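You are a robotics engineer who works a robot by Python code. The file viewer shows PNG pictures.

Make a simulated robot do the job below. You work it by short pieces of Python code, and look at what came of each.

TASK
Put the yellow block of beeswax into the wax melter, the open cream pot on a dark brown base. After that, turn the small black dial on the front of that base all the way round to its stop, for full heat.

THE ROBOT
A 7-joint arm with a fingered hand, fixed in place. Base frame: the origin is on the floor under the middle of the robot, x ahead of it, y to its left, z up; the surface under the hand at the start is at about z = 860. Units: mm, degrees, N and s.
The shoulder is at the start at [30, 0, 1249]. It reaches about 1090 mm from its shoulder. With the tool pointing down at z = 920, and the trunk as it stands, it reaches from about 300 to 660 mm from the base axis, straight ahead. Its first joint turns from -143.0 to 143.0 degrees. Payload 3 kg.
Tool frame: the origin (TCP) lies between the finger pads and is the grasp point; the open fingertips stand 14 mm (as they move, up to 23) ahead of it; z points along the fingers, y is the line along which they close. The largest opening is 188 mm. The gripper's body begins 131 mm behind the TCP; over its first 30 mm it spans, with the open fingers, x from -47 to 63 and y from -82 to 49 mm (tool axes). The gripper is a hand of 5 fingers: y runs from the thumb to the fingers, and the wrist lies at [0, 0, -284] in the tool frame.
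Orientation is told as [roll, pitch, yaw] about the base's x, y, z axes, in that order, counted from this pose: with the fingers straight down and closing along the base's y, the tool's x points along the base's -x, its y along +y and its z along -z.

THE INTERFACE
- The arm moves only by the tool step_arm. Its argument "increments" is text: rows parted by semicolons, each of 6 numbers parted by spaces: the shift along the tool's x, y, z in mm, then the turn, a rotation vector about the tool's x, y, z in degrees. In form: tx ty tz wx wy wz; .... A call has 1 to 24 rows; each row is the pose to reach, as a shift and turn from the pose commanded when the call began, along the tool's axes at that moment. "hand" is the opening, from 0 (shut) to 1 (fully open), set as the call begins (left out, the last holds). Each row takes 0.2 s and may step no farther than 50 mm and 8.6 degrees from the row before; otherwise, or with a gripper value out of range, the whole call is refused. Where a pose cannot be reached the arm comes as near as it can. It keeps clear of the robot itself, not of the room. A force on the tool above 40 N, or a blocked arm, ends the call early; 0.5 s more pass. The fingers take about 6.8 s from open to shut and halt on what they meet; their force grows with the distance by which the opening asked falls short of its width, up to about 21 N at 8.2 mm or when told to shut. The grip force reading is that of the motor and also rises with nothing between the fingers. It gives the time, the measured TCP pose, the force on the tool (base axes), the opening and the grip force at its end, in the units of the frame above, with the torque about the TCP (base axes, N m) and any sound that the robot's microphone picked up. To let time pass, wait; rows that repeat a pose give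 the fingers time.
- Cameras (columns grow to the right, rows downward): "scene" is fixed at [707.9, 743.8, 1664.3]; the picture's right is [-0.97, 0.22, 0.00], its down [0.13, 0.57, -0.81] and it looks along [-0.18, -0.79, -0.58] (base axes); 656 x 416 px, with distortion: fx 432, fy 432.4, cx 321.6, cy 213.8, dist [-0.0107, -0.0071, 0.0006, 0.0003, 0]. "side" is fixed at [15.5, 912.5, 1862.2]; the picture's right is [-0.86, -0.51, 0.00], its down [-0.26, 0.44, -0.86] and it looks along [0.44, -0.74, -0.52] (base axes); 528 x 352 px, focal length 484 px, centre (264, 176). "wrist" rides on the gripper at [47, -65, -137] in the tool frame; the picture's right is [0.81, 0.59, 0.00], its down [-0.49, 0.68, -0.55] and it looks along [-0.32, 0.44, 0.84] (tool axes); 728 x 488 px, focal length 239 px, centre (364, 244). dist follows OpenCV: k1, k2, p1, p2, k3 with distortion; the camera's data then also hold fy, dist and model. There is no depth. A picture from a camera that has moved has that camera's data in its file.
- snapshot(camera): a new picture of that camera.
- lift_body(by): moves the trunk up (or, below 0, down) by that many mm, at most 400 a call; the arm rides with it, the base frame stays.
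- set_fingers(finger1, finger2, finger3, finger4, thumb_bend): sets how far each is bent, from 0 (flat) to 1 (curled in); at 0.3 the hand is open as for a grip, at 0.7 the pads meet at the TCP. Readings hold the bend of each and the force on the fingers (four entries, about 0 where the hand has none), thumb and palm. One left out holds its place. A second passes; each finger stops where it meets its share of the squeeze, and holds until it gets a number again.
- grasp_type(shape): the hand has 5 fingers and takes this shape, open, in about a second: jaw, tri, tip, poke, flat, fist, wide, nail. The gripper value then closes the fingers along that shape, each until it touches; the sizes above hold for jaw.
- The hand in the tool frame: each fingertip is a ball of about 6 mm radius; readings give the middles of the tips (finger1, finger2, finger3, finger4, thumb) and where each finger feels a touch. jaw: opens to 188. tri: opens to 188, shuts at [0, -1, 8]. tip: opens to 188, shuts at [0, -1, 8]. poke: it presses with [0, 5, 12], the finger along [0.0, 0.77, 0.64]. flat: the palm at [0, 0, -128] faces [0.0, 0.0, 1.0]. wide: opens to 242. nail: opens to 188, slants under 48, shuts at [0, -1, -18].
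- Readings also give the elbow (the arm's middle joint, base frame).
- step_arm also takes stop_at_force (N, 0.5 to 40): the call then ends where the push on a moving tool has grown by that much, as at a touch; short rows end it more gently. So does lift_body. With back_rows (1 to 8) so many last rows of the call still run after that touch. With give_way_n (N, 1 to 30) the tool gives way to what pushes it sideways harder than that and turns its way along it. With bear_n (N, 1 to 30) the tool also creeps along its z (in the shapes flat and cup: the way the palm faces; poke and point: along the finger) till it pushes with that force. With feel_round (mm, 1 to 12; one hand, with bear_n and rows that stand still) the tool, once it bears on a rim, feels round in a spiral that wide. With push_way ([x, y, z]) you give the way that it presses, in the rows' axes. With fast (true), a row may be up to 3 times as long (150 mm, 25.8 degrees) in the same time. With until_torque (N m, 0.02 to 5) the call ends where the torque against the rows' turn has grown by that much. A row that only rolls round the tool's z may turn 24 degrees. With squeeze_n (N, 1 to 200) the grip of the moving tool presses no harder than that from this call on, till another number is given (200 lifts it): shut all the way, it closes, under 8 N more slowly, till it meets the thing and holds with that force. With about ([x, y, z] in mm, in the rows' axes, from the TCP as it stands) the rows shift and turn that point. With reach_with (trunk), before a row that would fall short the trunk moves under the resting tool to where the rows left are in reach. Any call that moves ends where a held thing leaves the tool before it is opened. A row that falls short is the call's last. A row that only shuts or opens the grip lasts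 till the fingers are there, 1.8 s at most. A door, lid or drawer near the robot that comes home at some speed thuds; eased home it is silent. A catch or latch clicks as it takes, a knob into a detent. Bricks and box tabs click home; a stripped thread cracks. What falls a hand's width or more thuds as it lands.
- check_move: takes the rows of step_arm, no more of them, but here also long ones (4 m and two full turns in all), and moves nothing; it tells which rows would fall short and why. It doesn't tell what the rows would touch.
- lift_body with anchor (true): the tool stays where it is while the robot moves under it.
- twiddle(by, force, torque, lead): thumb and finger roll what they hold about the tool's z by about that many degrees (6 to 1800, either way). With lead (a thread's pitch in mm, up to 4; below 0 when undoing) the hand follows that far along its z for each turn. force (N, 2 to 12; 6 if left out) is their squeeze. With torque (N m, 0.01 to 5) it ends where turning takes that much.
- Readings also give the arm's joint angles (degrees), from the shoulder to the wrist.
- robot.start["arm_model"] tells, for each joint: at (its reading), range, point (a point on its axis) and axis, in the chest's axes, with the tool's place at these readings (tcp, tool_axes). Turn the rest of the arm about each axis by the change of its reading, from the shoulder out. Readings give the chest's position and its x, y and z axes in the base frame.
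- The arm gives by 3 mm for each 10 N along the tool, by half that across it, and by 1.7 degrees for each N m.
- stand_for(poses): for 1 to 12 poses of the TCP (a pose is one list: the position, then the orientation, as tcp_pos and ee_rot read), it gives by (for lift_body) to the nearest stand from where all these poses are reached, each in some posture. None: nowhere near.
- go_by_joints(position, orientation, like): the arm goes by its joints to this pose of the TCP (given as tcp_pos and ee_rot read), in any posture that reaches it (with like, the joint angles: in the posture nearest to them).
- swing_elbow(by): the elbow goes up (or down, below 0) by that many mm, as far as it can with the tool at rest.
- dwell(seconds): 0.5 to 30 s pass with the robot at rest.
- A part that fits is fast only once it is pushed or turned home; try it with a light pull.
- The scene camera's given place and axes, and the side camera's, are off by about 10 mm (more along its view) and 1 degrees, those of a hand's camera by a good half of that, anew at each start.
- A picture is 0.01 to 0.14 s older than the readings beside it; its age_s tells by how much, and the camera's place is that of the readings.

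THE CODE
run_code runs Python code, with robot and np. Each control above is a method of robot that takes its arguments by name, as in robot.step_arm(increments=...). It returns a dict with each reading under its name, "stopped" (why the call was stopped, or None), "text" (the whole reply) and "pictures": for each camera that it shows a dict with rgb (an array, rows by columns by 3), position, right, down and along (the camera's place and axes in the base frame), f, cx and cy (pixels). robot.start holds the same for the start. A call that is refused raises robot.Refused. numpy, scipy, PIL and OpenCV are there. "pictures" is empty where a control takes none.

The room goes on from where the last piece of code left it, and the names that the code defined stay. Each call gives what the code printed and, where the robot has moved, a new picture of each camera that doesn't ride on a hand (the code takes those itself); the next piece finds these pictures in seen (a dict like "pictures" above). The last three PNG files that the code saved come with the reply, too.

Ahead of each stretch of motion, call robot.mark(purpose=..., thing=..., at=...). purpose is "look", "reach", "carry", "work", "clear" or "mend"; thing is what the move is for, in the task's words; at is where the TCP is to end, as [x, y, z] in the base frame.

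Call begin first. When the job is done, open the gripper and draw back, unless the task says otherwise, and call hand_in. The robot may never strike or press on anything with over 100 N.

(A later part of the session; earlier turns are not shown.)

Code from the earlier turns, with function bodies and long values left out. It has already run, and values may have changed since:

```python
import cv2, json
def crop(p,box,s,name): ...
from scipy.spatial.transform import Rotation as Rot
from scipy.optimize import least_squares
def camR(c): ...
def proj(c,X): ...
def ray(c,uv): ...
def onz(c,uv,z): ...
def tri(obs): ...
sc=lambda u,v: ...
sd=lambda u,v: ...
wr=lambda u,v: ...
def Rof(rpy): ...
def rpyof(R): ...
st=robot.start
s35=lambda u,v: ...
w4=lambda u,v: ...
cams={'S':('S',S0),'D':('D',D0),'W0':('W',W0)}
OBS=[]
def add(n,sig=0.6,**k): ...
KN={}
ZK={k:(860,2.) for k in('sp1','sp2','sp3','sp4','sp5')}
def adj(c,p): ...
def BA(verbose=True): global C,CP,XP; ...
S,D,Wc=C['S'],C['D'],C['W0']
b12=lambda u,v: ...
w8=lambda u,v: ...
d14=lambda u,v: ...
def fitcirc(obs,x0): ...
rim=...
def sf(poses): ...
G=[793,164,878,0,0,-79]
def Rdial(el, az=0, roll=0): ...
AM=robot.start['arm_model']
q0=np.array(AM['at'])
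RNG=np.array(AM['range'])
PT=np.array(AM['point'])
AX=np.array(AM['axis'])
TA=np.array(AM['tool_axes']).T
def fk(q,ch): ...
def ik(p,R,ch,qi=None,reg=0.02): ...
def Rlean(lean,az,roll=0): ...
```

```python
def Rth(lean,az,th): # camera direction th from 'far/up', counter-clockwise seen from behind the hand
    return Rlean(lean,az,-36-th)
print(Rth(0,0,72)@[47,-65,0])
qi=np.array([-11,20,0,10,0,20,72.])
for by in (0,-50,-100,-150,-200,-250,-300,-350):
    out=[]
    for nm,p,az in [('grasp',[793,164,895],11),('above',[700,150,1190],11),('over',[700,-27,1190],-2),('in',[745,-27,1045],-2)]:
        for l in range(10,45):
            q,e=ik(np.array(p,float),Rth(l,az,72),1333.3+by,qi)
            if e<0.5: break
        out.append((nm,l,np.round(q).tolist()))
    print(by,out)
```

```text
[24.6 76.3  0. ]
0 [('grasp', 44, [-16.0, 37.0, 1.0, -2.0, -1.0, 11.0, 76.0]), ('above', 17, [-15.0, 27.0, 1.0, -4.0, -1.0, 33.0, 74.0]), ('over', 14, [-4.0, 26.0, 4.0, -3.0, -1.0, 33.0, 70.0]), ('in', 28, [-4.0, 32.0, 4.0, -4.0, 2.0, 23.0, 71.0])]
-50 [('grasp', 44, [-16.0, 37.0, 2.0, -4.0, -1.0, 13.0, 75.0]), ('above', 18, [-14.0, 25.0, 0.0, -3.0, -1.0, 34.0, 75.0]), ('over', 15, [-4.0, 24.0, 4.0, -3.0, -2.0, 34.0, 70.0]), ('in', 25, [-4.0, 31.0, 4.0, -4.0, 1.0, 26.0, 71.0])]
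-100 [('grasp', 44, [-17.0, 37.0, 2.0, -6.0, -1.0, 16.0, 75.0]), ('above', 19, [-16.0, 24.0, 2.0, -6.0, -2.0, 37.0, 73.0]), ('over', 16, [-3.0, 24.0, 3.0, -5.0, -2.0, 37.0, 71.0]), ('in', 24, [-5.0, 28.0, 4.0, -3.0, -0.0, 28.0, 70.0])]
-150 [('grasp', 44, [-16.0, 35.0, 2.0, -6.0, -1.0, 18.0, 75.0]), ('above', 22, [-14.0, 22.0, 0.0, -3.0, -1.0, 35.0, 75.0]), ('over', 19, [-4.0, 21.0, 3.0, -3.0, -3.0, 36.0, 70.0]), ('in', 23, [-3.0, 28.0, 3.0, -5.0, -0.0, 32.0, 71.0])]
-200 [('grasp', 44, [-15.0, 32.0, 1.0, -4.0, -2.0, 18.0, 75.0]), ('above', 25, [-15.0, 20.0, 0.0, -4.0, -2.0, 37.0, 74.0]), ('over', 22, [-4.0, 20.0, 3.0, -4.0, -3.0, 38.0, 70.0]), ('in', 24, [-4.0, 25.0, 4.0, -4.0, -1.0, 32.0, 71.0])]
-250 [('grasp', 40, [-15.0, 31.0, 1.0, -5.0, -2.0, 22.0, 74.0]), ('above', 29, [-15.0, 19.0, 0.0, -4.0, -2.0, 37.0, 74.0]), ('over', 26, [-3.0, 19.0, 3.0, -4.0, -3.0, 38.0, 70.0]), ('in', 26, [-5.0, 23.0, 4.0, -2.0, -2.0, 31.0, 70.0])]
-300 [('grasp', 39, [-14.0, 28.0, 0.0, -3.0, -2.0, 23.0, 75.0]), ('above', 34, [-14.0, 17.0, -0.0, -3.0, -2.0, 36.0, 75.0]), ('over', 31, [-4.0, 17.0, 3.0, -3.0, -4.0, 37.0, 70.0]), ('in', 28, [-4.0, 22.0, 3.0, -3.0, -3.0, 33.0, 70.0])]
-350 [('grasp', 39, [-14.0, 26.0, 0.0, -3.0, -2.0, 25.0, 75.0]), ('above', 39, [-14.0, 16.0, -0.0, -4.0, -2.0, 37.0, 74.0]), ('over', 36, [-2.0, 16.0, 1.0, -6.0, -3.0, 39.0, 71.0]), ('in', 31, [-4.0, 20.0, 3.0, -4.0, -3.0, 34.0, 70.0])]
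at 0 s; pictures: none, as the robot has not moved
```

```python
def ikb(p,R,ch,qi):
    q,e=ik(np.array(p,float),R,ch,qi,0.02)
    if e>0.05: q,e=ik(np.array(p,float),R,ch,q,0.001)
    return q,e
for by in (0,-100,-200,-300):
    for l in (20,25,30,35,40):
        q,e=ikb([793,164,895],Rth(l,11,72),1333.3+by,qi); print(by,l,q,round(e,1))
q=np.array([0,0,0,0,0,0,0.]);print(fk(q,1333.3))
for l in (20,22,24,25,26,28,30): print(l,sf([[787,163,895,*rpyof(Rth(l,11,72))]]),sf([[787,163,895,*rpyof(Rth(l,11,0))]]))
```

```text
0 20 [-16.2  37.    1.8  -5.3   0.5  19.8  74. ] 118.6
0 25 [-16.1  37.    1.7  -4.7   0.2  18.1  74.2] 107.9
0 30 [-16.1  37.    1.6  -4.1  -0.1  16.3  74.4] 98.9
0 35 [-16.   37.    1.5  -3.4  -0.5  14.4  74.8] 91.8
0 40 [-16.   37.    1.4  -2.6  -0.9  12.4  75.2] 87.0
-100 20 [-16.1  34.4   1.8  -5.8   0.2  23.5  73.7] 84.5
-100 25 [-16.2  34.8   1.8  -5.8   0.1  22.1  73.8] 71.1
-100 30 [-16.3  35.2   1.8  -5.8  -0.   20.6  74. ] 58.6
-100 35 [-16.3  35.7   1.8  -5.8  -0.3  19.   74.3] 47.3
-100 40 [-16.4  36.2   1.8  -5.8  -0.5  17.3  74.6] 37.4
-200 20 [-16.   31.3   1.8  -5.8  -0.2  27.   73.4] 64.7
-200 25 [-16.1  31.6   1.8  -5.8  -0.3  25.8  73.5] 49.5
-200 30 [-16.1  31.9   1.8  -5.8  -0.5  24.4  73.6] 34.9
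-200 35 [-16.2  32.3   1.8  -5.8  -0.6  22.9  73.8] 21.0
-200 40 [-16.3  32.8   1.8  -5.8  -0.8  21.3  74.1] 8.0
-300 20 [-16.   28.2   1.8  -5.8  -0.8  30.3  73.2] 58.3
-300 25 [-16.   28.4   1.8  -5.8  -0.9  29.2  73.2] 42.0
-300 30 [-16.1  28.6   1.7  -5.8  -1.   28.   73.3] 26.0
-300 35 [-16.2  28.9   1.7  -5.8  -1.1  26.7  73.4] 10.4
-300 40 [-13.8  27.3  -0.   -1.6  -2.   21.5  75.1] 0.0
(array([ 202.8,  -10.7, 2267.2]), array([[-0., -1.,  0.],
       [ 1., -0., -0.],
       [ 0.,  0.,  1.]]), array([[  30.6,   -0.2, 1248.3],
       [  71.3,   -0.2, 1446.6],
       [  71.3,  -10.6, 1567. ],
       [ 105.9,  -10.6, 1805.5],
       [ 106. ,  -10.7, 1866.1],
       [ 202.8,  -10.7, 1983.4],
       [ 202.9,  -10.7, 2043.4]]))
20 by: None by: None
22 by: -200.0 by: -200.0
24 by: -100.0 by: -100.0
25 by: -100.0 by: -100.0
26 by: -100.0 by: -100.0
28 by: -100.0 by: -100.0
30 by: 0.0 by: 0.0
at 0 s; pictures: scene, side
```

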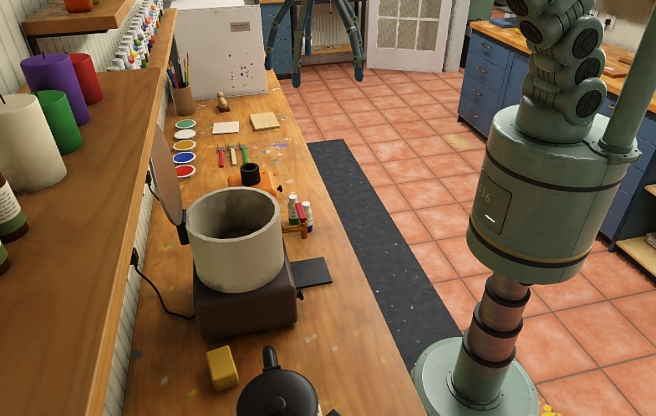

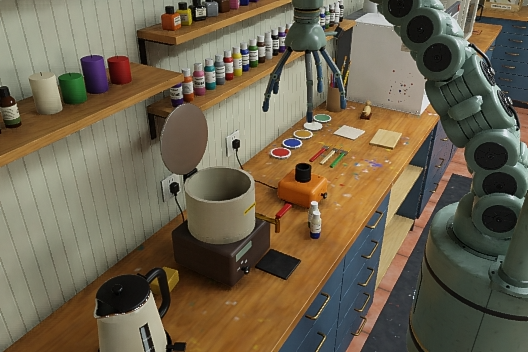

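```python
def ps(p,l,az,th): return [*p,*rpyof(Rth(l,az,th))]
for lg in (23,25,27):
  for lp in (15,18,20,25):
    print(lg,lp,sf([ps([787,163,893],lg,11,72),ps([730,150,1150],lg,11,72),ps([715,-27,1190],max(lp,20),-2,72),ps([740,-27,1040],lp,-2,72)]))
for el in (0,5,10,15,20):
    print(el,[sf([ps([787,163,893],25,11,72),ps([x,33,910+(590-x)*np.tan(np.radians(el))],90-el,0,60)]) for x in (590,560,530,500)])
```

```text
23 15 by: None
23 18 by: None
23 20 by: None
23 25 by: -200.0
25 15 by: -100.0
25 18 by: -100.0
25 20 by: -100.0
25 25 by: -100.0
27 15 by: -100.0
27 18 by: -100.0
27 20 by: -100.0
27 25 by: -100.0
0 ['by: -100.0', 'by: -200.0', 'by: -200.0', 'by: None']
5 ['by: -100.0', 'by: -100.0', 'by: -100.0', 'by: None']
10 ['by: -100.0', 'by: -100.0', 'by: -100.0', 'by: None']
15 ['by: -100.0', 'by: -100.0', 'by: -100.0', 'by: -100.0']
20 ['by: -100.0', 'by: -100.0', 'by: None', 'by: None']
at 0 s; pictures: scene, side
```

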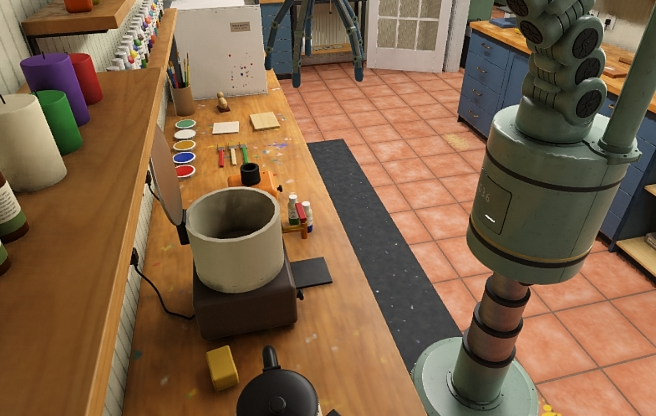

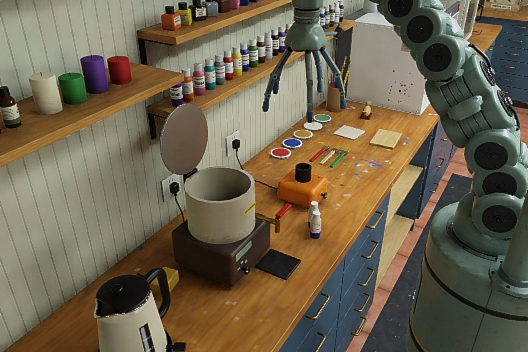

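```python
from scipy.spatial.transform import Slerp, RotationSpline
from scipy.interpolate import CubicSpline, PchipInterpolator
LOG=[]
def upd(r,show=True):
    global last
    last=r;LOG.append({k:v for k,v in r.items() if k!='pictures'})
    if show: print(r['text'])
    return r
def meas(): return np.array(last['tcp_pos'],float),Rof(last['ee_rot'])
def rows(poses,base=None):
    p0,Rr=base or CMD; out=[]
    for p,R in poses:
        out.append(' '.join('%.2f'%v for v in np.r_[Rr.T@(np.array(p)-p0),np.degrees(Rot.from_matrix(Rr.T@R).as_rotvec())]))
    return '; '.join(out)
def steps(poses,base=None):
    L=[base or CMD]+list(poses)
    return max(np.linalg.norm(np.array(b[0])-a[0]) for a,b in zip(L,L[1:])),max(np.degrees(Rot.from_matrix(a[1].T@b[1]).magnitude()) for a,b in zip(L,L[1:]))
def ease(n,a=0.15):
    t=np.arange(1,n+1)/n; v=1/(1-a)
    return np.where(t<a,v*t*t/(2*a),np.where(t>1-a,1-v*(1-t)**2/(2*a),v*(t-a/2))) if a>0 else t
def bez(ctrl,R1,n,a=0.15,base=None):
    p0,Ra=base or CMD; c=[np.array(p0,float)]+[np.array(x,float) for x in ctrl]
    sl=Slerp([0,1],Rot.from_matrix([Ra,R1])); out=[]
    for t in np.clip(ease(n,a),0,1):
        q=list(c)
        while len(q)>1: q=[(1-t)*u+t*v for u,v in zip(q,q[1:])]
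        out.append((q[0],sl(t).as_matrix()))
    return out
def go(poses,**k):
    global CMD
    r=upd(robot.step_arm(increments=rows(poses),**k))
    CMD=meas() if r['stopped'] else (np.array(poses[-1][0],float),poses[-1][1])
    return r
def chk(poses): print(steps(poses),robot.check_move(increments=rows(poses))['text'])
robot.mark(purpose='reach',thing='yellow block of beeswax',at=[787,163,893])
upd(robot.lift_body(by=-130)); CMD=meas()
RG=Rth(25,11,72); PG=np.array([787,163,893.]); PRE=PG-RG[:,2]*170
path=bez([[560,120,1280],PRE-RG[:,2]*150,PRE],RG,22)
print(np.array([p for p,_ in path])); chk(path+[(PG-RG[:,2]*60,RG),(PG,RG)])
```

```text
time: 2.1
tcp_pos: [520.2, -113.2, 1269.3]
ee_rot: [0.0, 0.1, 0.0]
contact_force: [0.3, -0.5, -0.7]
torque: [-0.02, 0.05, 0.0]
gripper_width: 187.9
grasp_force: 0.2
shape: jaw
bend: [0.3, 0.3, 0.3, 0.3, 0.3]
finger forces: [0.1, 0.0, 0.0, 0.0, 0.1, 0.1]
fingertips: [[95.4, -30.8, 7.8], [59.3, 80.9, 7.9], [-58.6, 81.2, 8.4], [-95.0, -31.2, 8.5], [-0.1, -100.3, 8.1]]
joint angles: [-5.2, 13.2, 9.6, 5.6, -16.3, 38.5, -104.5]
elbow: [325.1, -63.9, 1562.8]
trunk travel left (down, up): [-228.0, 262.0]
chest position: [0.3, -0.3, 1203.4]
chest axes: [[1.0, 0.0, -0.0001], [0.0, 1.0, -0.0001], [0.0001, 0.0001, 1.0]]
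[[ 521.2 -107.6 1269.5]
 [ 524.2  -91.2 1270. ]
 [ 529.7  -65.5 1269.9]
 [ 537.6  -35.1 1268.4]
 [ 546.3   -7.5 1265.1]
 [ 555.7   17.1 1260.2]
 [ 565.7   38.9 1253.7]
 [ 576.2   57.9 1245.6]
 [ 587.1   74.5 1236.2]
 [ 598.4   88.8 1225.3]
 [ 609.9  101.  1213.2]
 [ 621.7  111.3 1199.8]
 [ 633.5  119.9 1185.1]
 [ 645.4  126.9 1169.4]
 [ 657.2  132.7 1152.6]
 [ 668.9  137.4 1134.8]
 [ 680.4  141.1 1116. ]
 [ 691.7  144.1 1096.3]
 [ 702.4  146.5 1076.2]
 [ 710.3  148.1 1060.2]
 [ 715.   149.  1050.4]
 [ 716.5  149.3 1047.1]]
(np.float64(110.00000000000014), np.float64(8.11247589344455)) every row is in reach
fingertips at the last pose, as now bent (base frame): [[852.0, 236.0, 918.0], [875.0, 121.0, 919.0], [782.0, 66.0, 871.0], [703.0, 147.0, 842.0], [746.0, 252.0, 871.0]]
at 2 s; pictures: scene, side
```

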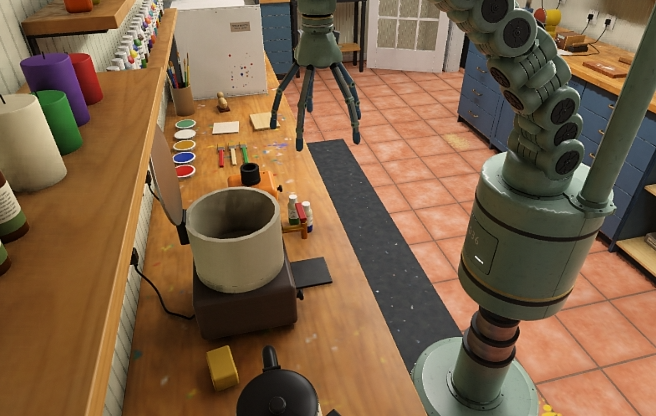

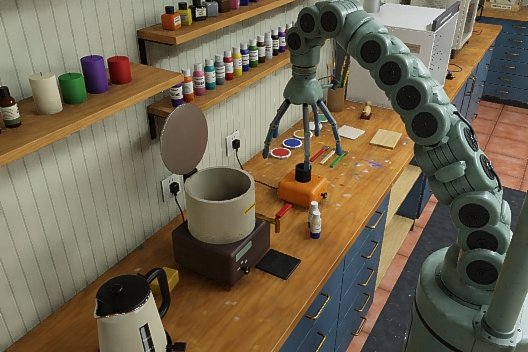

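```python
S1,D1=seen['scene'],seen['side']
W1=robot.snapshot(camera='wrist')['pictures']['wrist']
crop(S1,(260,0,380,160),7,'a.png'); crop(D1,(250,0,370,180),6,'b.png'); crop(W1,(200,100,520,420),4,'c.png')
```

```text
at 2 s; pictures: a.png, b.png, c.png
```

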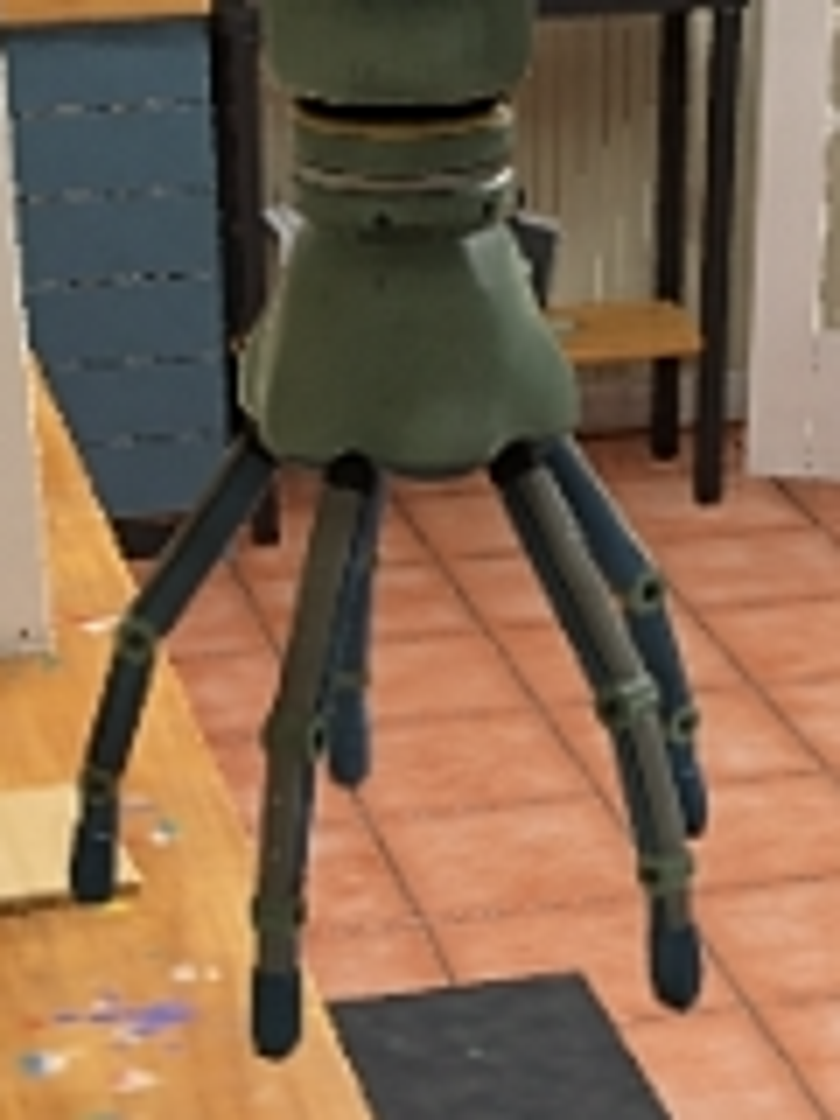

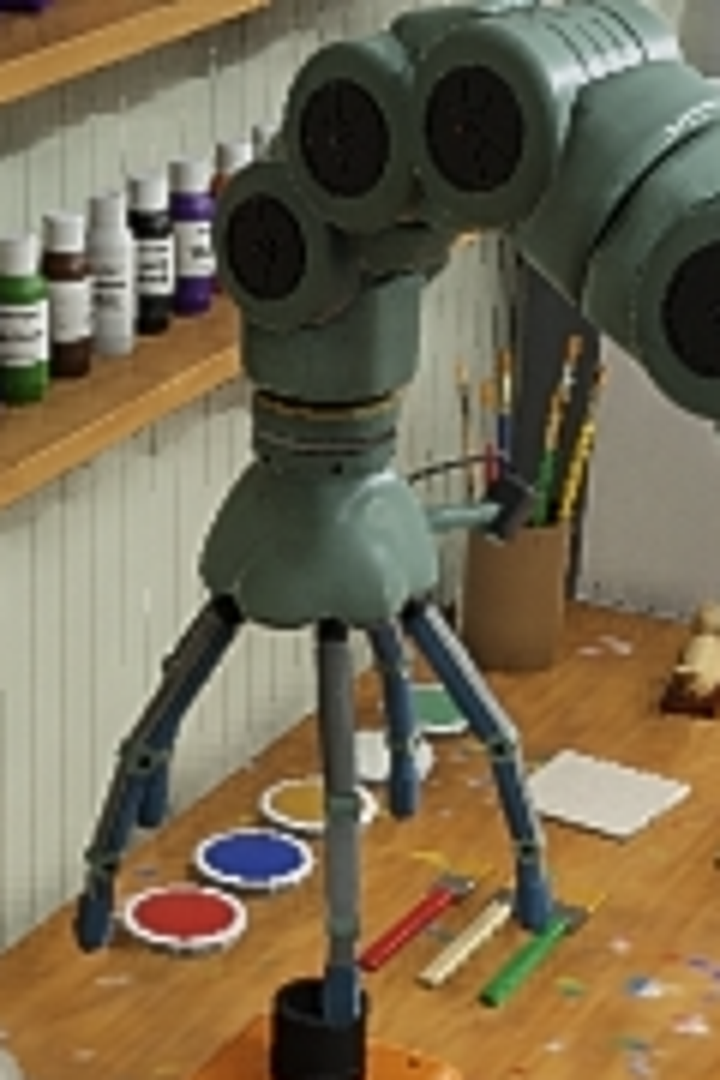

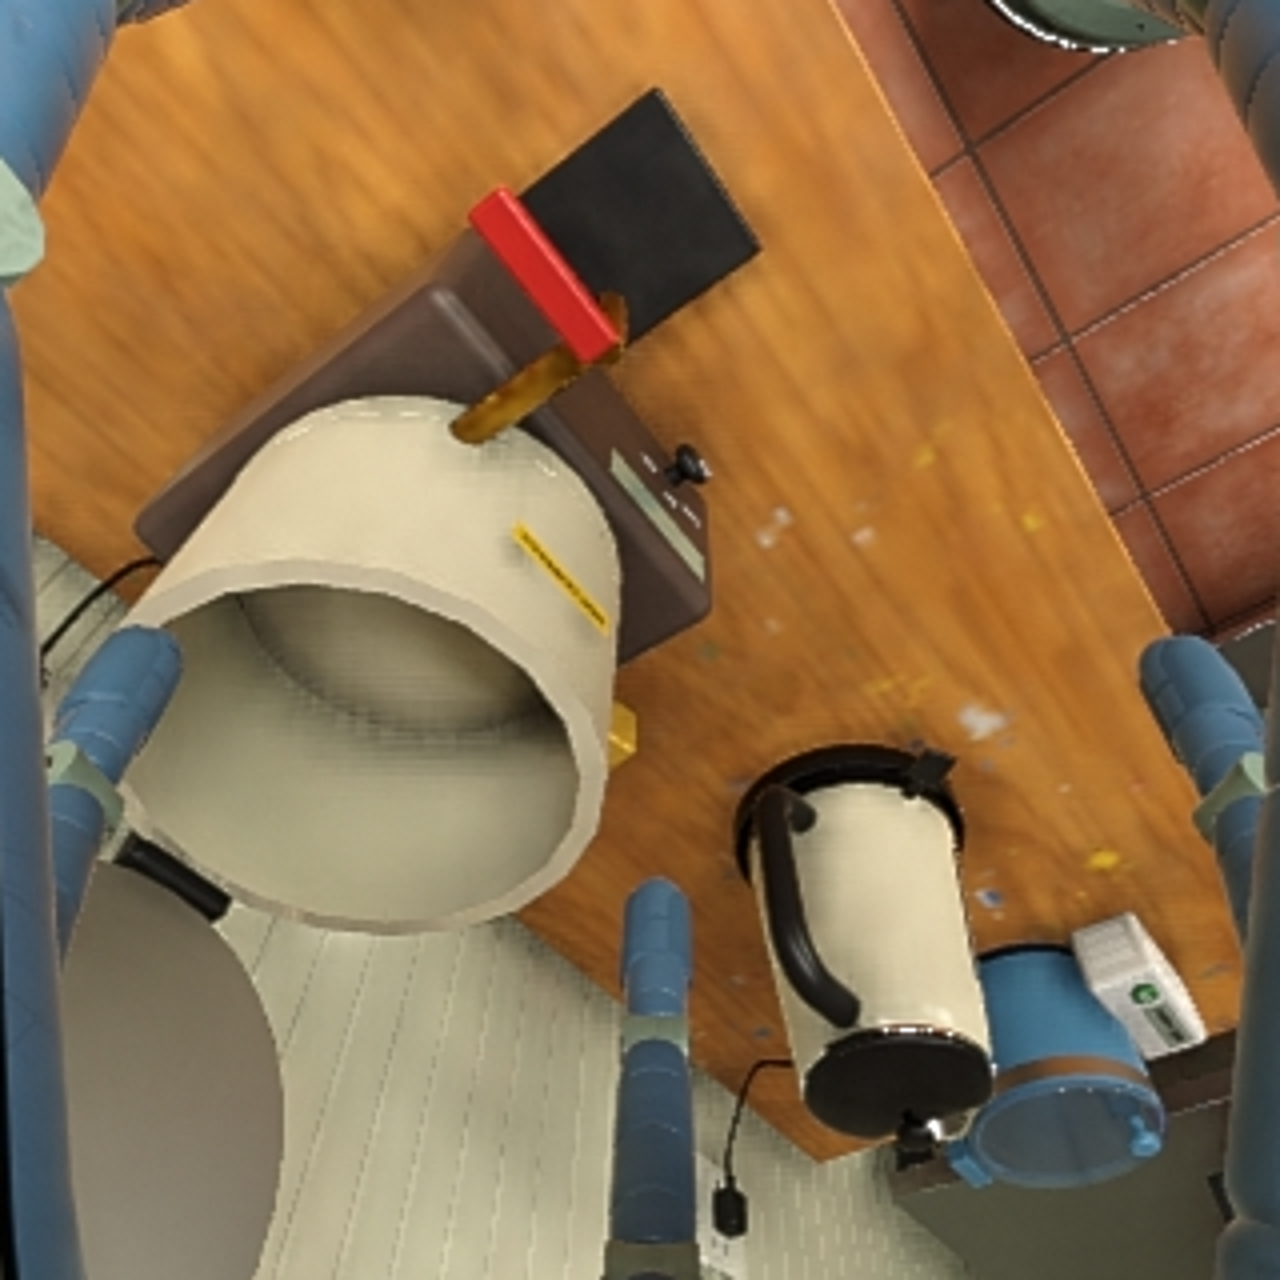

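```python
p,R=meas()
def onplane(c,uv,p0,n):
    o,d=ray(c,uv); return o+d*((np.array(p0)-o)@n)/(d@n)
ANG=np.radians([-18,54,126,198,270]); FD=np.c_[np.cos(ANG),np.sin(ANG),0*ANG]
s7=lambda u,v:(260+u/7,v/7); d6=lambda u,v:(250+u/6,v/6)
for c,i,us in [(S,3,[s7(*u) for u in[(262,445),(135,637),(97,785),(92,882)]]),(S,0,[s7(*u) for u in[(552,445),(648,592),(686,720),(690,815)]]),(D,2,[d6(*u) for u in[(228,605),(143,760),(104,860),(92,935)]]),(D,0,[d6(*u) for u in[(415,608),(502,748),(528,850),(535,915)]])]:
    n=R@np.cross(FD[i],[0,0,1]);Q=np.array([R.T@(onplane(c,u,p,n)-p) for u in us]); print(np.c_[Q@FD[i],Q[:,2]].round(0).tolist())
cams['W1']=('W',W1)
add('mat1',W1=w4(657,87));add('mat2',W1=w4(762,247));add('red',W1=w4(487,201));add('sp1',W1=w4(781,517));add('sp2',W1=w4(863,537));add('sp3',W1=w4(768,537))
tp=np.array(last['fingertips'])@R.T+p
for i,(a,b) in enumerate([((690,815),(535,915)),((676,988),(343,1010)),((275,1036),(92,935)),((92,882),(152,812)),((349,768),(403,803))]):
    add(f'u{i}',0.7,S=s7(*a),D=d6(*b));KN[f'u{i}']=tp[i]
add('hinge2',W0=w4(315,708),W1=w4(224,912)); add('dsp1',D=d14(578,215),W0=w8(277,415),W1=w4(610,470))
add('sp6',W0=w4(1049,750),W1=w4(1103,860));add('sp7',W0=w4(977,436),W1=w4(1032,521),S=sc(825,734))
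ZK['sp6']=(860,2);ZK['sp7']=(860,2)
BA(False); S,D=C['S'],C['D']
print(tri([(S,sc(606,579)),(D,d14(520,630)),(C['W0'],w8(416,435)),(C['W1'],w4(693,462))]))
print('kh',tri([(S,sc(475,800)),(D,sd(315,487)),(C['W0'],w4(785,812)),(C['W1'],w4(810,975))]),tri([(D,sd(345,620)),(C['W0'],w4(760,685)),(C['W1'],w4(772,803))]))
print('blk',tri([(S,b12(562,503)),(C['W0'],w8(318,962)),(C['W1'],w4(635,752))]), onz(C['W1'],w4(635,712),860))
print('base side',onz(C['W1'],w4(660,643),988),onz(C['W1'],w4(625,662),988))
```

```text
[[41.0, -127.0], [81.0, -70.0], [96.0, -23.0], [100.0, 9.0]]
[[50.0, -120.0], [86.0, -69.0], [102.0, -25.0], [105.0, 8.0]]
[[41.0, -132.0], [78.0, -68.0], [96.0, -25.0], [101.0, 10.0]]
[[41.0, -128.0], [82.0, -69.0], [96.0, -22.0], [102.0, 9.0]]
{'S': [1.02, -4.3, 10.45, 0.39, 0.43, -0.69], 'D': [-2.88, -1.56, 11.35, -0.01, 0.24, 0.19], 'W': [1.11, -3.69, 5.05, 0.2, 0.31, 0.92]}
(array([603.1,  30.1, 909.5]), array([1.3, 0.1, 0.4, 1.2]))
kh (array([ 695.6,  280.2, 1058.2]), array([3.1, 3.3, 1.1, 0.7])) (array([698.2, 268.2, 931.9]), array([1.3, 1.3, 2. ]))
blk (array([765.9, 197. , 902.3]), array([0.6, 0.9, 1.2])) [768.4 197.  860. ]
base side [658.6  76.1 988. ] [681.8  75.9 988. ]
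at 2 s; pictures: none, as the robot has not moved
```

```python
ROOT=np.array([35,-138.]); FJ=np.array([[35,-138],[81,-69],[96,-24],[100,8.]])
def fing(r):
    best=None
    for a in np.linspace(-25,45,141):
        c,s=np.cos(np.radians(a)),np.sin(np.radians(a)); J=(FJ-ROOT)@np.array([[c,s],[-s,c]])+ROOT
        if best is None or abs(J[-1,0]-r)<best[0]: best=(abs(J[-1,0]-r),J)
    return best[1]
def handpts(rs):
    rs=np.ones(5)*rs; L=[];N=[]
    for i in range(5):
        J=fing(rs[i])
        for k in range(3):
            for t in np.linspace(0,1,6):
                q=J[k]*(1-t)+J[k+1]*t; L.append([*(FD[i]*q[0]+[0,0,q[1]]),8.5 if k<2 else 8-1.7*t]);N.append(f'f{i+1}.{k}')
    for z,r in[(-150,49),(-185,40),(-220,32),(-255,38),(-290,52),(-330,55)]: L.append([0,0,z,r]);N.append(f'b{z}')
    L.append([49,-68,-143,18]);N.append('cam')
    return np.array(L),N
def dbox(X,lo,hi):
    d=np.maximum(np.array(lo)-X,X-np.array(hi)); return np.linalg.norm(np.maximum(d,0),axis=1)+np.minimum(d.max(1),0)
def dseg(X,a,b,r):
    a=np.array(a,float);v=np.array(b)-a;t=np.clip((X-a)@v/(v@v),0,1);return np.linalg.norm(X-a-t[:,None]*v,axis=1)-r
POT=np.array([728,-28.])
def dring(X,c,r0,r1,z0,z1):
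    return dbox(np.c_[np.linalg.norm(X[:,:2]-c,axis=1),X[:,2]],[r0,z0],[r1,z1])
WORLD={'pot':lambda X:dring(X,POT,88,100,992,1131),'base':lambda X:dbox(X,[620,-134,860],[836,78,993]),
'kettle':lambda X:np.minimum(dring(X,np.array([697,403]),-1,88,860,1105),np.minimum(dseg(X,[697,268,925],[697,270,1055],13),dseg(X,[697,275,1062],[697,340,1065],13))),
'lid':lambda X:dbox(X,[812,-130,1130],[835,75,1360]),'shelf':lambda X:dbox(X,[800,0,1420],[1000,900,1450]),
'tap':lambda X:dbox(X,[555,-158,980],[640,-72,1052]),'table':lambda X:dbox(X,[415,-2000,0],[1000,900,860]),'mat':lambda X:dbox(X,[506,-134,860],[618,-34,866])}
def clear(poses,rs,extra=None):
    H,N=handpts(rs); res={}
    if extra is not None: H=np.r_[H,extra];N=N+['held']*len(extra)
    for j,(p,R) in enumerate(poses):
        X=H[:,:3]@R.T+p
        for k,f in WORLD.items():
            d=f(X)-H[:,3];i=d.argmin()
            if k not in res or d[i]<res[k][0]: res[k]=(round(float(d[i]),1),j,N[i])
    return {k:v for k,v in res.items() if v[0]<70}
PRE=np.array([735,168,1030.])
path=bez([[560,150,1280],[670,175,1200],PRE],RG,22)
print(clear(path[:10],100),clear(path[10:16],78),clear(path[16:],58)); chk(path+[(PG,RG)])
```

```text
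{'pot': (68.8, 9, 'f4.2')} {'pot': (17.7, 5, 'f3.2'), 'kettle': (61.4, 5, 'f1.2')} {'pot': (23.5, 2, 'f3.1'), 'base': (29.3, 5, 'f3.2'), 'kettle': (25.6, 5, 'f5.1')}
(np.float64(146.6219628841464), np.float64(8.11247589344455)) every row is in reach
fingertips at the last pose, as now bent (base frame): [[852.0, 236.0, 918.0], [875.0, 121.0, 919.0], [782.0, 66.0, 871.0], [703.0, 147.0, 842.0], [746.0, 252.0, 871.0]]
at 2 s; pictures: scene, side
```

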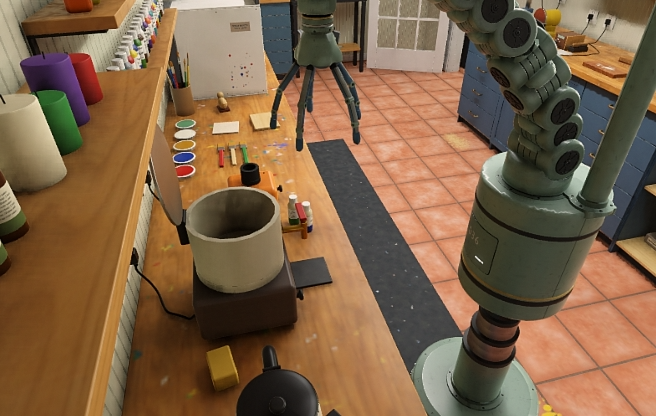

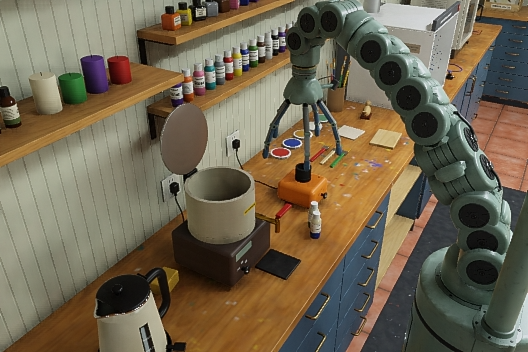

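```python
path=bez([[560,150,1280],[670,175,1200],PRE],RG,24)
robot.mark(purpose='reach',thing='yellow block of beeswax',at=[787,163,893])
go(path,hand=0.53)
W2=robot.snapshot(camera='wrist')['pictures']['wrist']; crop(W2,(0,0,728,488),2,'c.png')
```

```text
time: 7.4
tcp_pos: [737.6, 168.3, 1029.2]
ee_rot: [8.0, 23.8, -149.1]
contact_force: [0.5, 0.3, 1.0]
torque: [0.0, 0.02, 0.01]
gripper_width: 99.8
grasp_force: 0.1
shape: jaw
bend: [0.49, 0.49, 0.49, 0.49, 0.49]
finger forces: [0.0, 0.1, 0.0, 0.1, 0.0, 0.1]
fingertips: [[52.2, -16.8, 8.2], [33.0, 44.8, 7.6], [-32.9, 45.0, 6.8], [-53.2, -17.2, 6.8], [0.4, -55.5, 8.4]]
joint angles: [-35.2, 21.8, 15.2, 8.7, -11.5, 17.4, 70.4]
elbow: [415.1, 109.2, 1386.8]
joints allow a turn about the tool's z of: [110.0, -250.0]
trunk travel left (down, up): [-228.0, 262.0]
chest position: [-0.6, 0.3, 1203.7]
chest axes: [[1.0, 0.0, 0.0], [0.0, 1.0, 0.0], [0.0, 0.0, 1.0]]
at 7 s; pictures: scene, side, c.png
```

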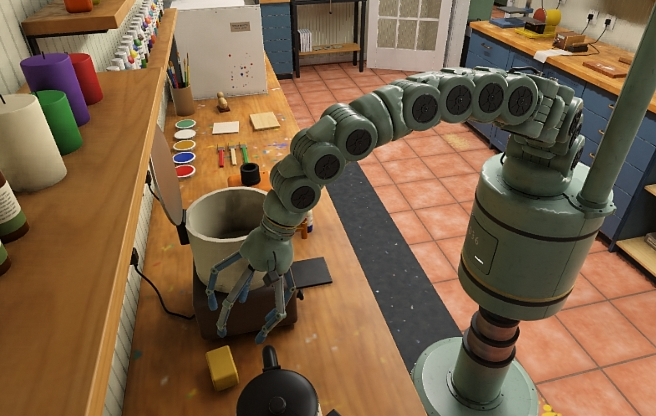

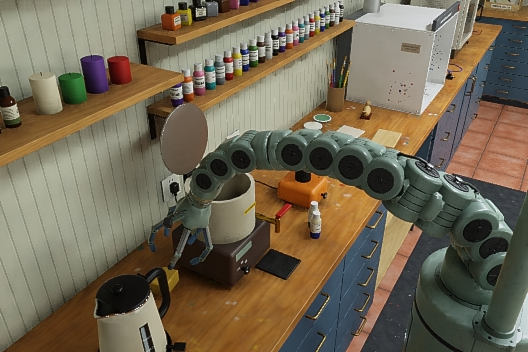

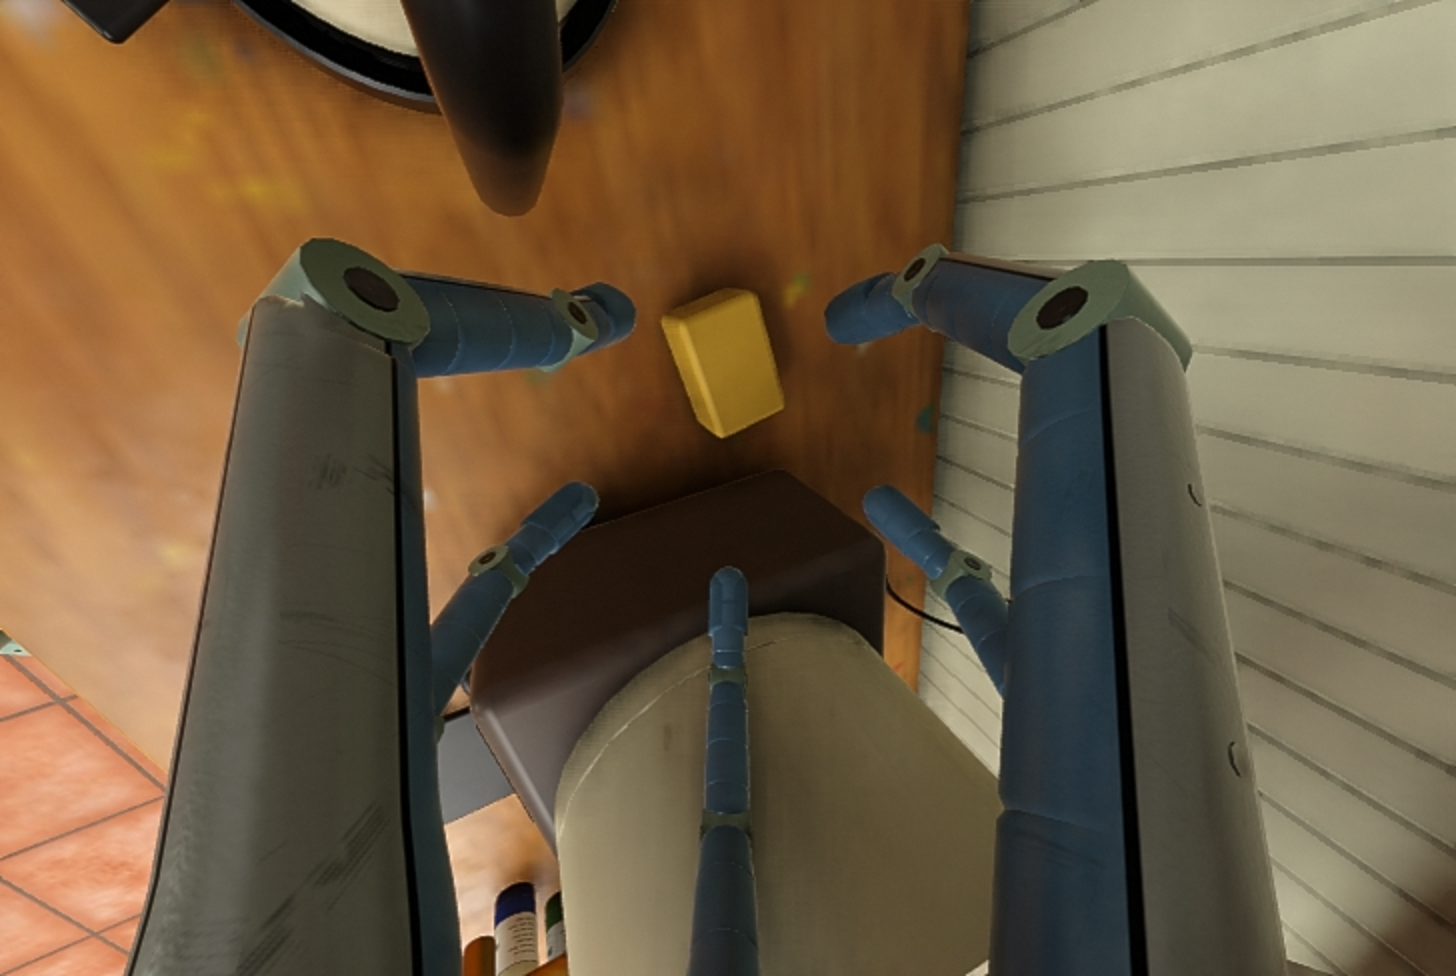

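```python
S2,D2=seen['scene'],seen['side']
crop(S2,(180,220,330,400),6,'a.png'); crop(D2,(130,160,260,300),7,'b.png'); crop(W2,(310,125,420,235),9,'c.png')
p,R=meas()
Wa=adj(W2,CP['W'])
for c,pp,RR,L in [(Wa,p,R,[(4,[(375,289),(577,313)]),(0,[(1062,308),(914,270)]),(3,[(487,558)]),(1,[(971,564)])]),(C['W0'],np.array(st['tcp_pos']),Rof(st['ee_rot']),[(4,[(362,284),(444,158)]),(0,[(1100,286),(1017,162)])])]:
  for i,us in L:
    n=RR@np.cross(FD[i],[0,0,1]); s=np.sign((c['position']-pp)@n)
    Q=np.array([RR.T@(onplane(c,wr(*u),pp+s*n*6.5,n)-pp) for u in us]); print(i,np.c_[Q@FD[i],Q[:,2]].round(1).tolist())
```

```text
4 [[79.4, -69.8], [63.2, -25.3]]
0 [[78.0, -69.4], [74.0, -22.0]]
3 [[72.4, -23.4]]
1 [[75.1, -21.4]]
4 [[81.1, -71.7], [96.9, -27.2]]
0 [[81.7, -69.7], [97.6, -22.0]]
at 7 s; pictures: a.png, b.png, c.png
```

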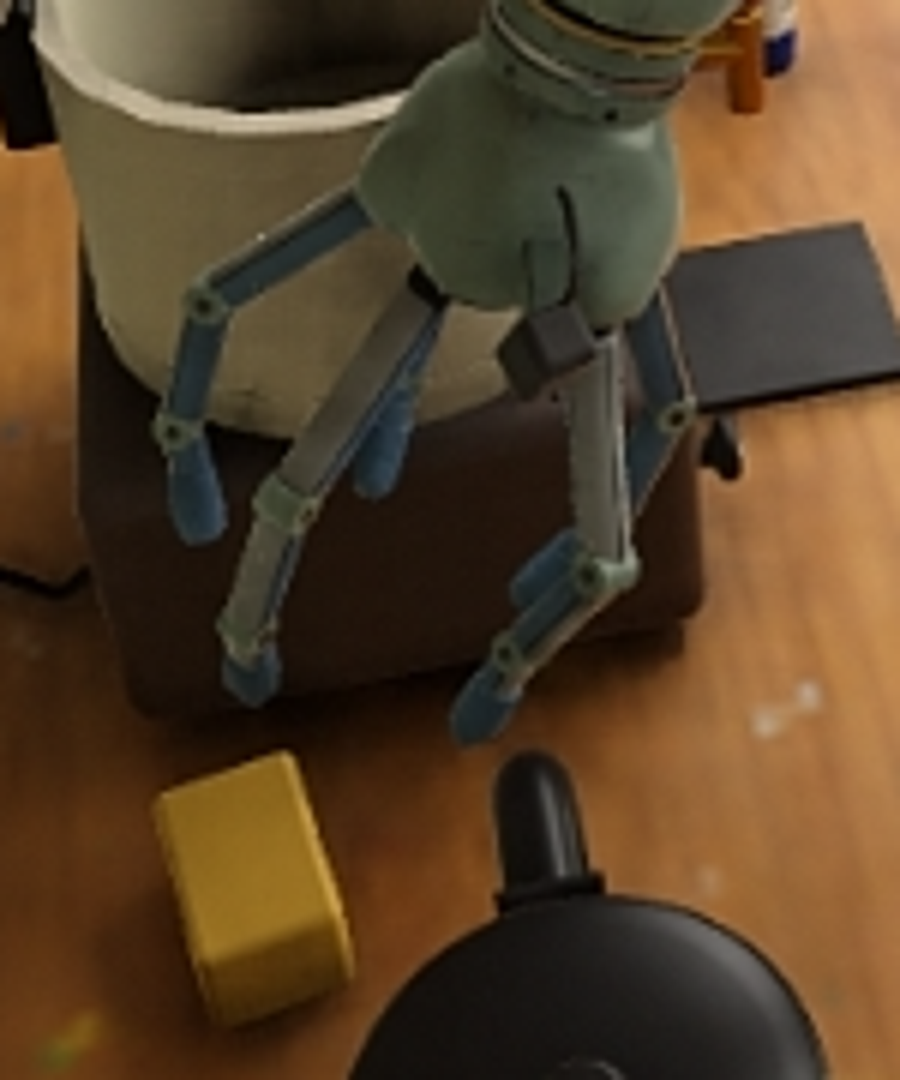

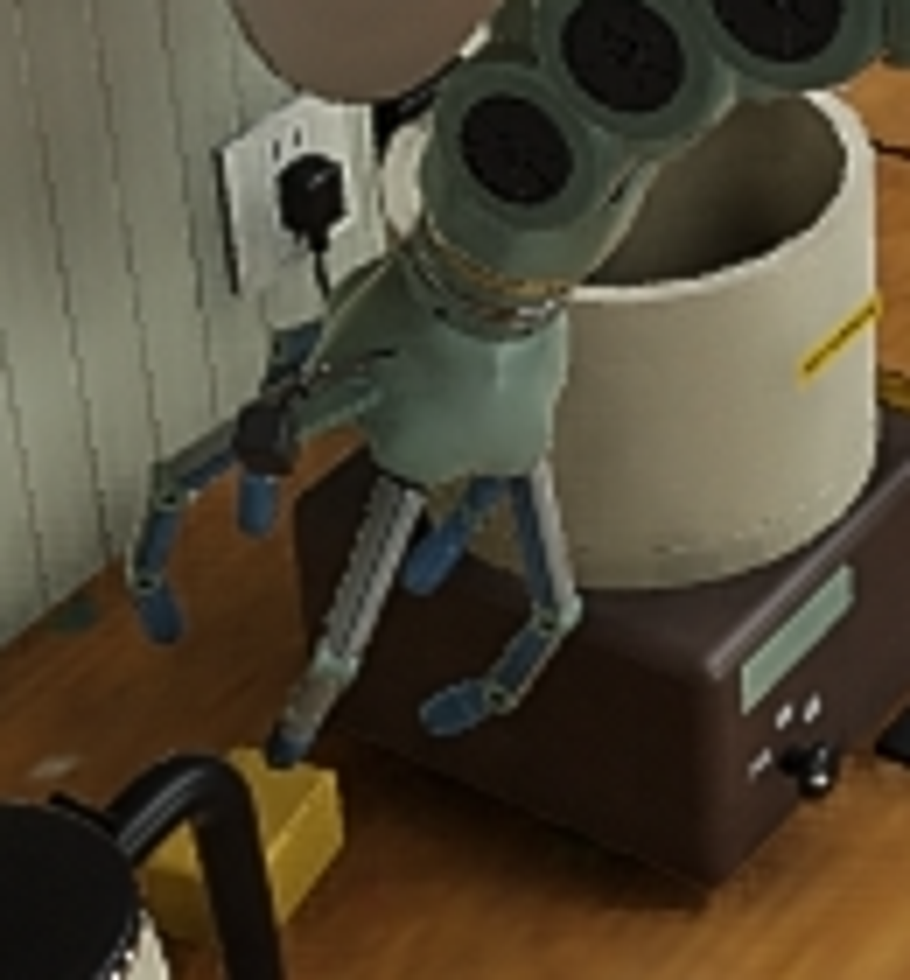

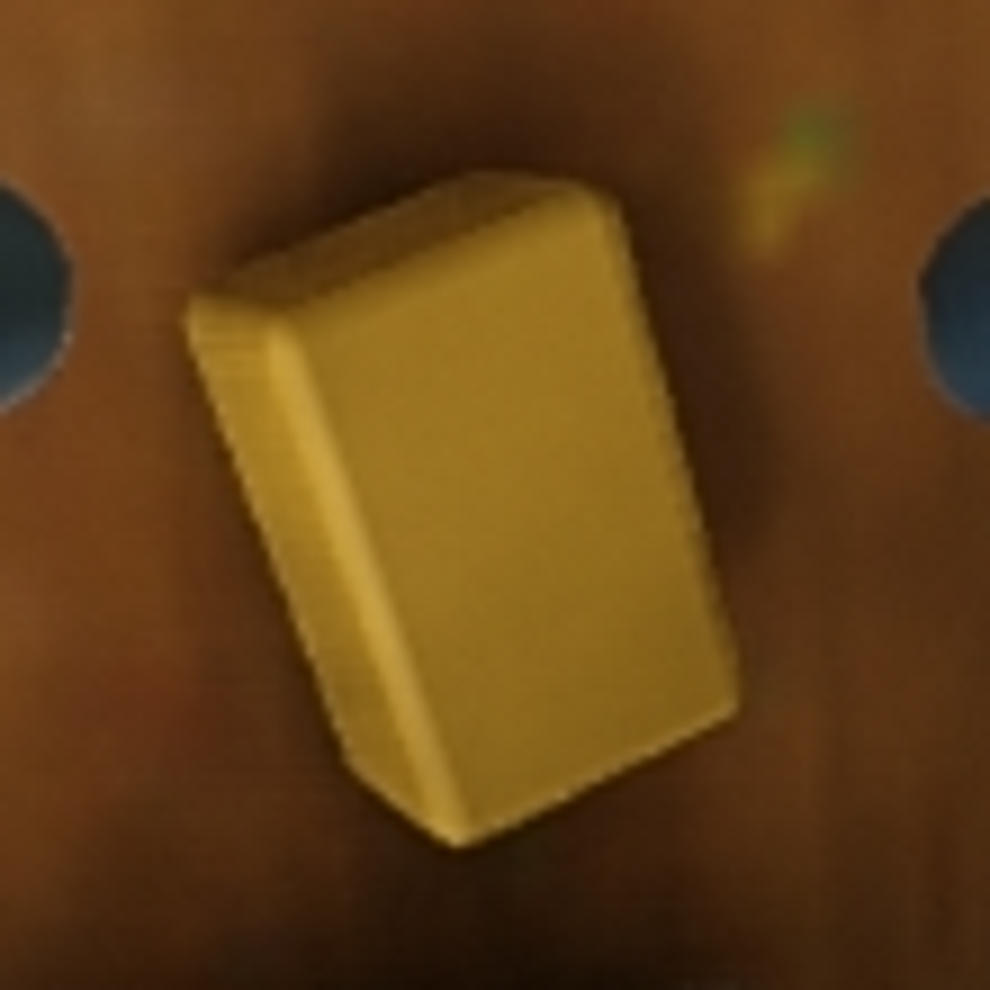

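```python
cams['W2']=('W',W2); w9=lambda u,v:(310+u/9,125+v/9); s6=lambda u,v:(180+u/6,220+v/6); d7=lambda u,v:(130+u/7,160+v/7)
tp=np.array(last['fingertips'])@R.T+p
for i,(a,b,c) in enumerate([((252,682),(163,625),(847,322)),((198,522),(256,515),(881,503)),((377,478),(423,573),(729,585)),((532,590),(440,716),(580,501)),((475,720),(286,748),(612,313))]):
    add(f'v{i}',0.7,S=s6(*a),D=d7(*b));add(f'v{i}',2,W2=wr(*c));KN[f'v{i}']=tp[i]
add('bA',S=b12(455,188),W2=w9(457,835),D=d7(330,775)); add('bB',S=b12(198,272),W2=w9(728,703),D=d7(240,752)); add('bC',S=b12(298,606),W2=w9(600,200)); add('bD',S=b12(550,503),W2=w9(285,325),W1=w4(632,750))
add('bDb',S=b12(583,637),W2=w9(195,310),W1=w4(633,713),D=d7(205,945) and None); add('bCb',S=b12(322,738),W2=w9(485,180)); add('bAb',W2=w9(350,762),D=d7(340,835))
add('sp8',S=s6(68,1043),W2=w9(795,170)); add('sp4',W2=wr(863,348))
for k in('bDb','bCb','bAb'):ZK[k]=(862,2)
ZK['sp8']=(860,2)
BA(False); S,D=C['S'],C['D']
for n in XP:
    if n[0] in 'bv' or n[:2] in('sp','ma'): print(n,XP[n],[ (c,round(float(np.linalg.norm(proj(C[c],XP[n])[0]-uv)),1)) for c,m,uv,s_ in OBS if m==n])
print('base',[onz(C['W2'],wr(*u),866) for u in[(620,518),(700,493),(770,471)]],[onz(S,s6(*u),866) for u in[(200,712),(420,665),(660,622)]])
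print('pot',fitcirc([(C['W2'],wr(*u)) for u in[(600,705),(650,660),(700,634),(790,613),(830,618)]]+[(S,sc(*u)) for u in[(200,515),(260,558),(340,572),(430,553),(510,490)]]+[(D,sd(*u)) for u in[(450,340),(520,371),(580,374),(660,350)]]+[(C['W1'],w4(*u)) for u in[(300,420),(380,397),(560,465)]],[728,-28,995,100]))
rim2=[({id(Wc):C['W0']}.get(id(c),S if c['f']==432 else D),u) for c,u in rim]
print('rim',fitcirc(rim2,[728,-28,1130,90]))
print('base top',onz(C['W1'],w4(660,643),988),onz(C['W1'],w4(625,662),988))
for z in (1000,1010,1020,1030): print(z,[np.linalg.norm(onz(C['W0'],w4(*u),z)[:2]-POT).round(1) for u in[(317,470),(380,570),(500,598),(590,550)]],[np.linalg.norm(onz(C['W1'],w4(*u),z)[:2]-POT).round(1) for u in[(240,605),(300,685),(430,735),(530,720)]])
```

```text
{'S': [-1.11, -4.39, 11.32, 0.4, 0.34, -0.86], 'D': [-4.68, -1.06, 12.34, -0.04, 0.16, 0.13], 'W': [0.72, -2.36, 5.54, 0.08, 0.36, 0.84]}
bA [781.3 127.2 901.4] [('S', 0.3), ('W2', 0.2), ('D', 0.3)]
bAb [780.2 126.8 863.4] [('W2', 0.3), ('D', 1.1)]
bB [825.1 134.1 899.2] [('S', 0.5), ('W2', 0.2), ('D', 0.4)]
bC [811.7 202.9 900.6] [('S', 0.7), ('W2', 0.3)]
bCb [813.  203.2 862.2] [('S', 0.1), ('W2', 0.1)]
bD [769.2 195.5 901.7] [('S', 0.3), ('W2', 0.2), ('W1', 0.3)]
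bDb [769.1 194.  862.1] [('S', 0.4), ('W2', 0.2), ('W1', 0.2)]
mat1 [ 513.5 -133.8  865.7] [('S', 1.0), ('D', 0.4), ('W0', 0.5), ('W1', 0.7)]
mat2 [512.3 -37.4 863.6] [('S', 0.5), ('D', 0.2), ('W0', 0.7), ('W1', 0.7)]
mat3 [619.5 -37.6 864.8] [('D', 0.3), ('W0', 0.3)]
sp1 [592.7 115.3 860. ] [('S', 0.3), ('D', 0.2), ('W0', 0.4), ('W1', 0.5)]
sp2 [556.7 158.3 859.9] [('S', 0.3), ('D', 0.3), ('W0', 0.7), ('W1', 0.6)]
sp3 [607.9 122.9 860.3] [('S', 0.3), ('D', 0.2), ('W0', 0.5), ('W1', 0.3)]
sp4 [919.6 146.6 856.3] [('S', 0.7), ('D', 0.9), ('W2', 0.9)]
sp5 [ 960.6 -221.3  860.5] [('S', 0.3), ('W0', 0.2)]
sp6 [546.  544.9 860.2] [('W0', 0.3), ('W1', 0.3)]
sp7 [466.  177.6 905.9] [('W0', 2.1), ('W1', 0.7), ('S', 21.3)]
sp8 [862.9 196.5 860.6] [('S', 0.5), ('W2', 0.3)]
spout [569.3 -84.1 983.6] [('S', 0.1), ('D', 0.1)]
v0 [ 774.2  208.3 1040.7] [('S', 1.2), ('D', 1.1), ('W2', 0.4)]
v1 [ 787.3  145.1 1041.3] [('S', 1.3), ('D', 1.1), ('W2', 0.1)]
v2 [ 735.3  113.9 1015.5] [('S', 0.7), ('D', 0.9), ('W2', 1.1)]
v3 [690.7 159.  999.4] [('S', 0.6), ('D', 0.8), ('W2', 1.5)]
v4 [ 715.8  218.  1014.7] [('S', 1.4), ('D', 0.6), ('W2', 2.5)]
base [array([713.3,  74.1, 866. ]), array([771.7,  74.1, 866. ]), array([828.1,  74.2, 866. ])] [array([815.1,  72.3, 866. ]), array([732.5,  70.1, 866. ]), array([640.1,  71.6, 866. ])]
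pot (array([731.2, -29.3, 989.2,  97. ]), np.float64(2.5460211443788268))
rim (array([ 729. ,  -29.8, 1129.8,   87.8]), np.float64(4.026403867598418))
base top [659.5  75.7 988. ] [682.7  75.4 988. ]
1000 [np.float64(95.2), np.float64(99.7), np.float64(95.2), np.float64(90.9)] [np.float64(99.7), np.float64(102.9), np.float64(102.4), np.float64(100.1)]
1010 [np.float64(91.2), np.float64(92.5), np.float64(88.6), np.float64(87.9)] [np.float64(93.6), np.float64(93.7), np.float64(92.9), np.float64(93.1)]
1020 [np.float64(87.6), np.float64(85.4), np.float64(82.1), np.float64(85.4)] [np.float64(87.9), np.float64(84.7), np.float64(83.4), np.float64(86.4)]
1030 [np.float64(84.3), np.float64(78.3), np.float64(75.7), np.float64(83.2)] [np.float64(82.7), np.float64(75.9), np.float64(73.9), np.float64(80.3)]
at 7 s; pictures: none, as the robot has not moved
```

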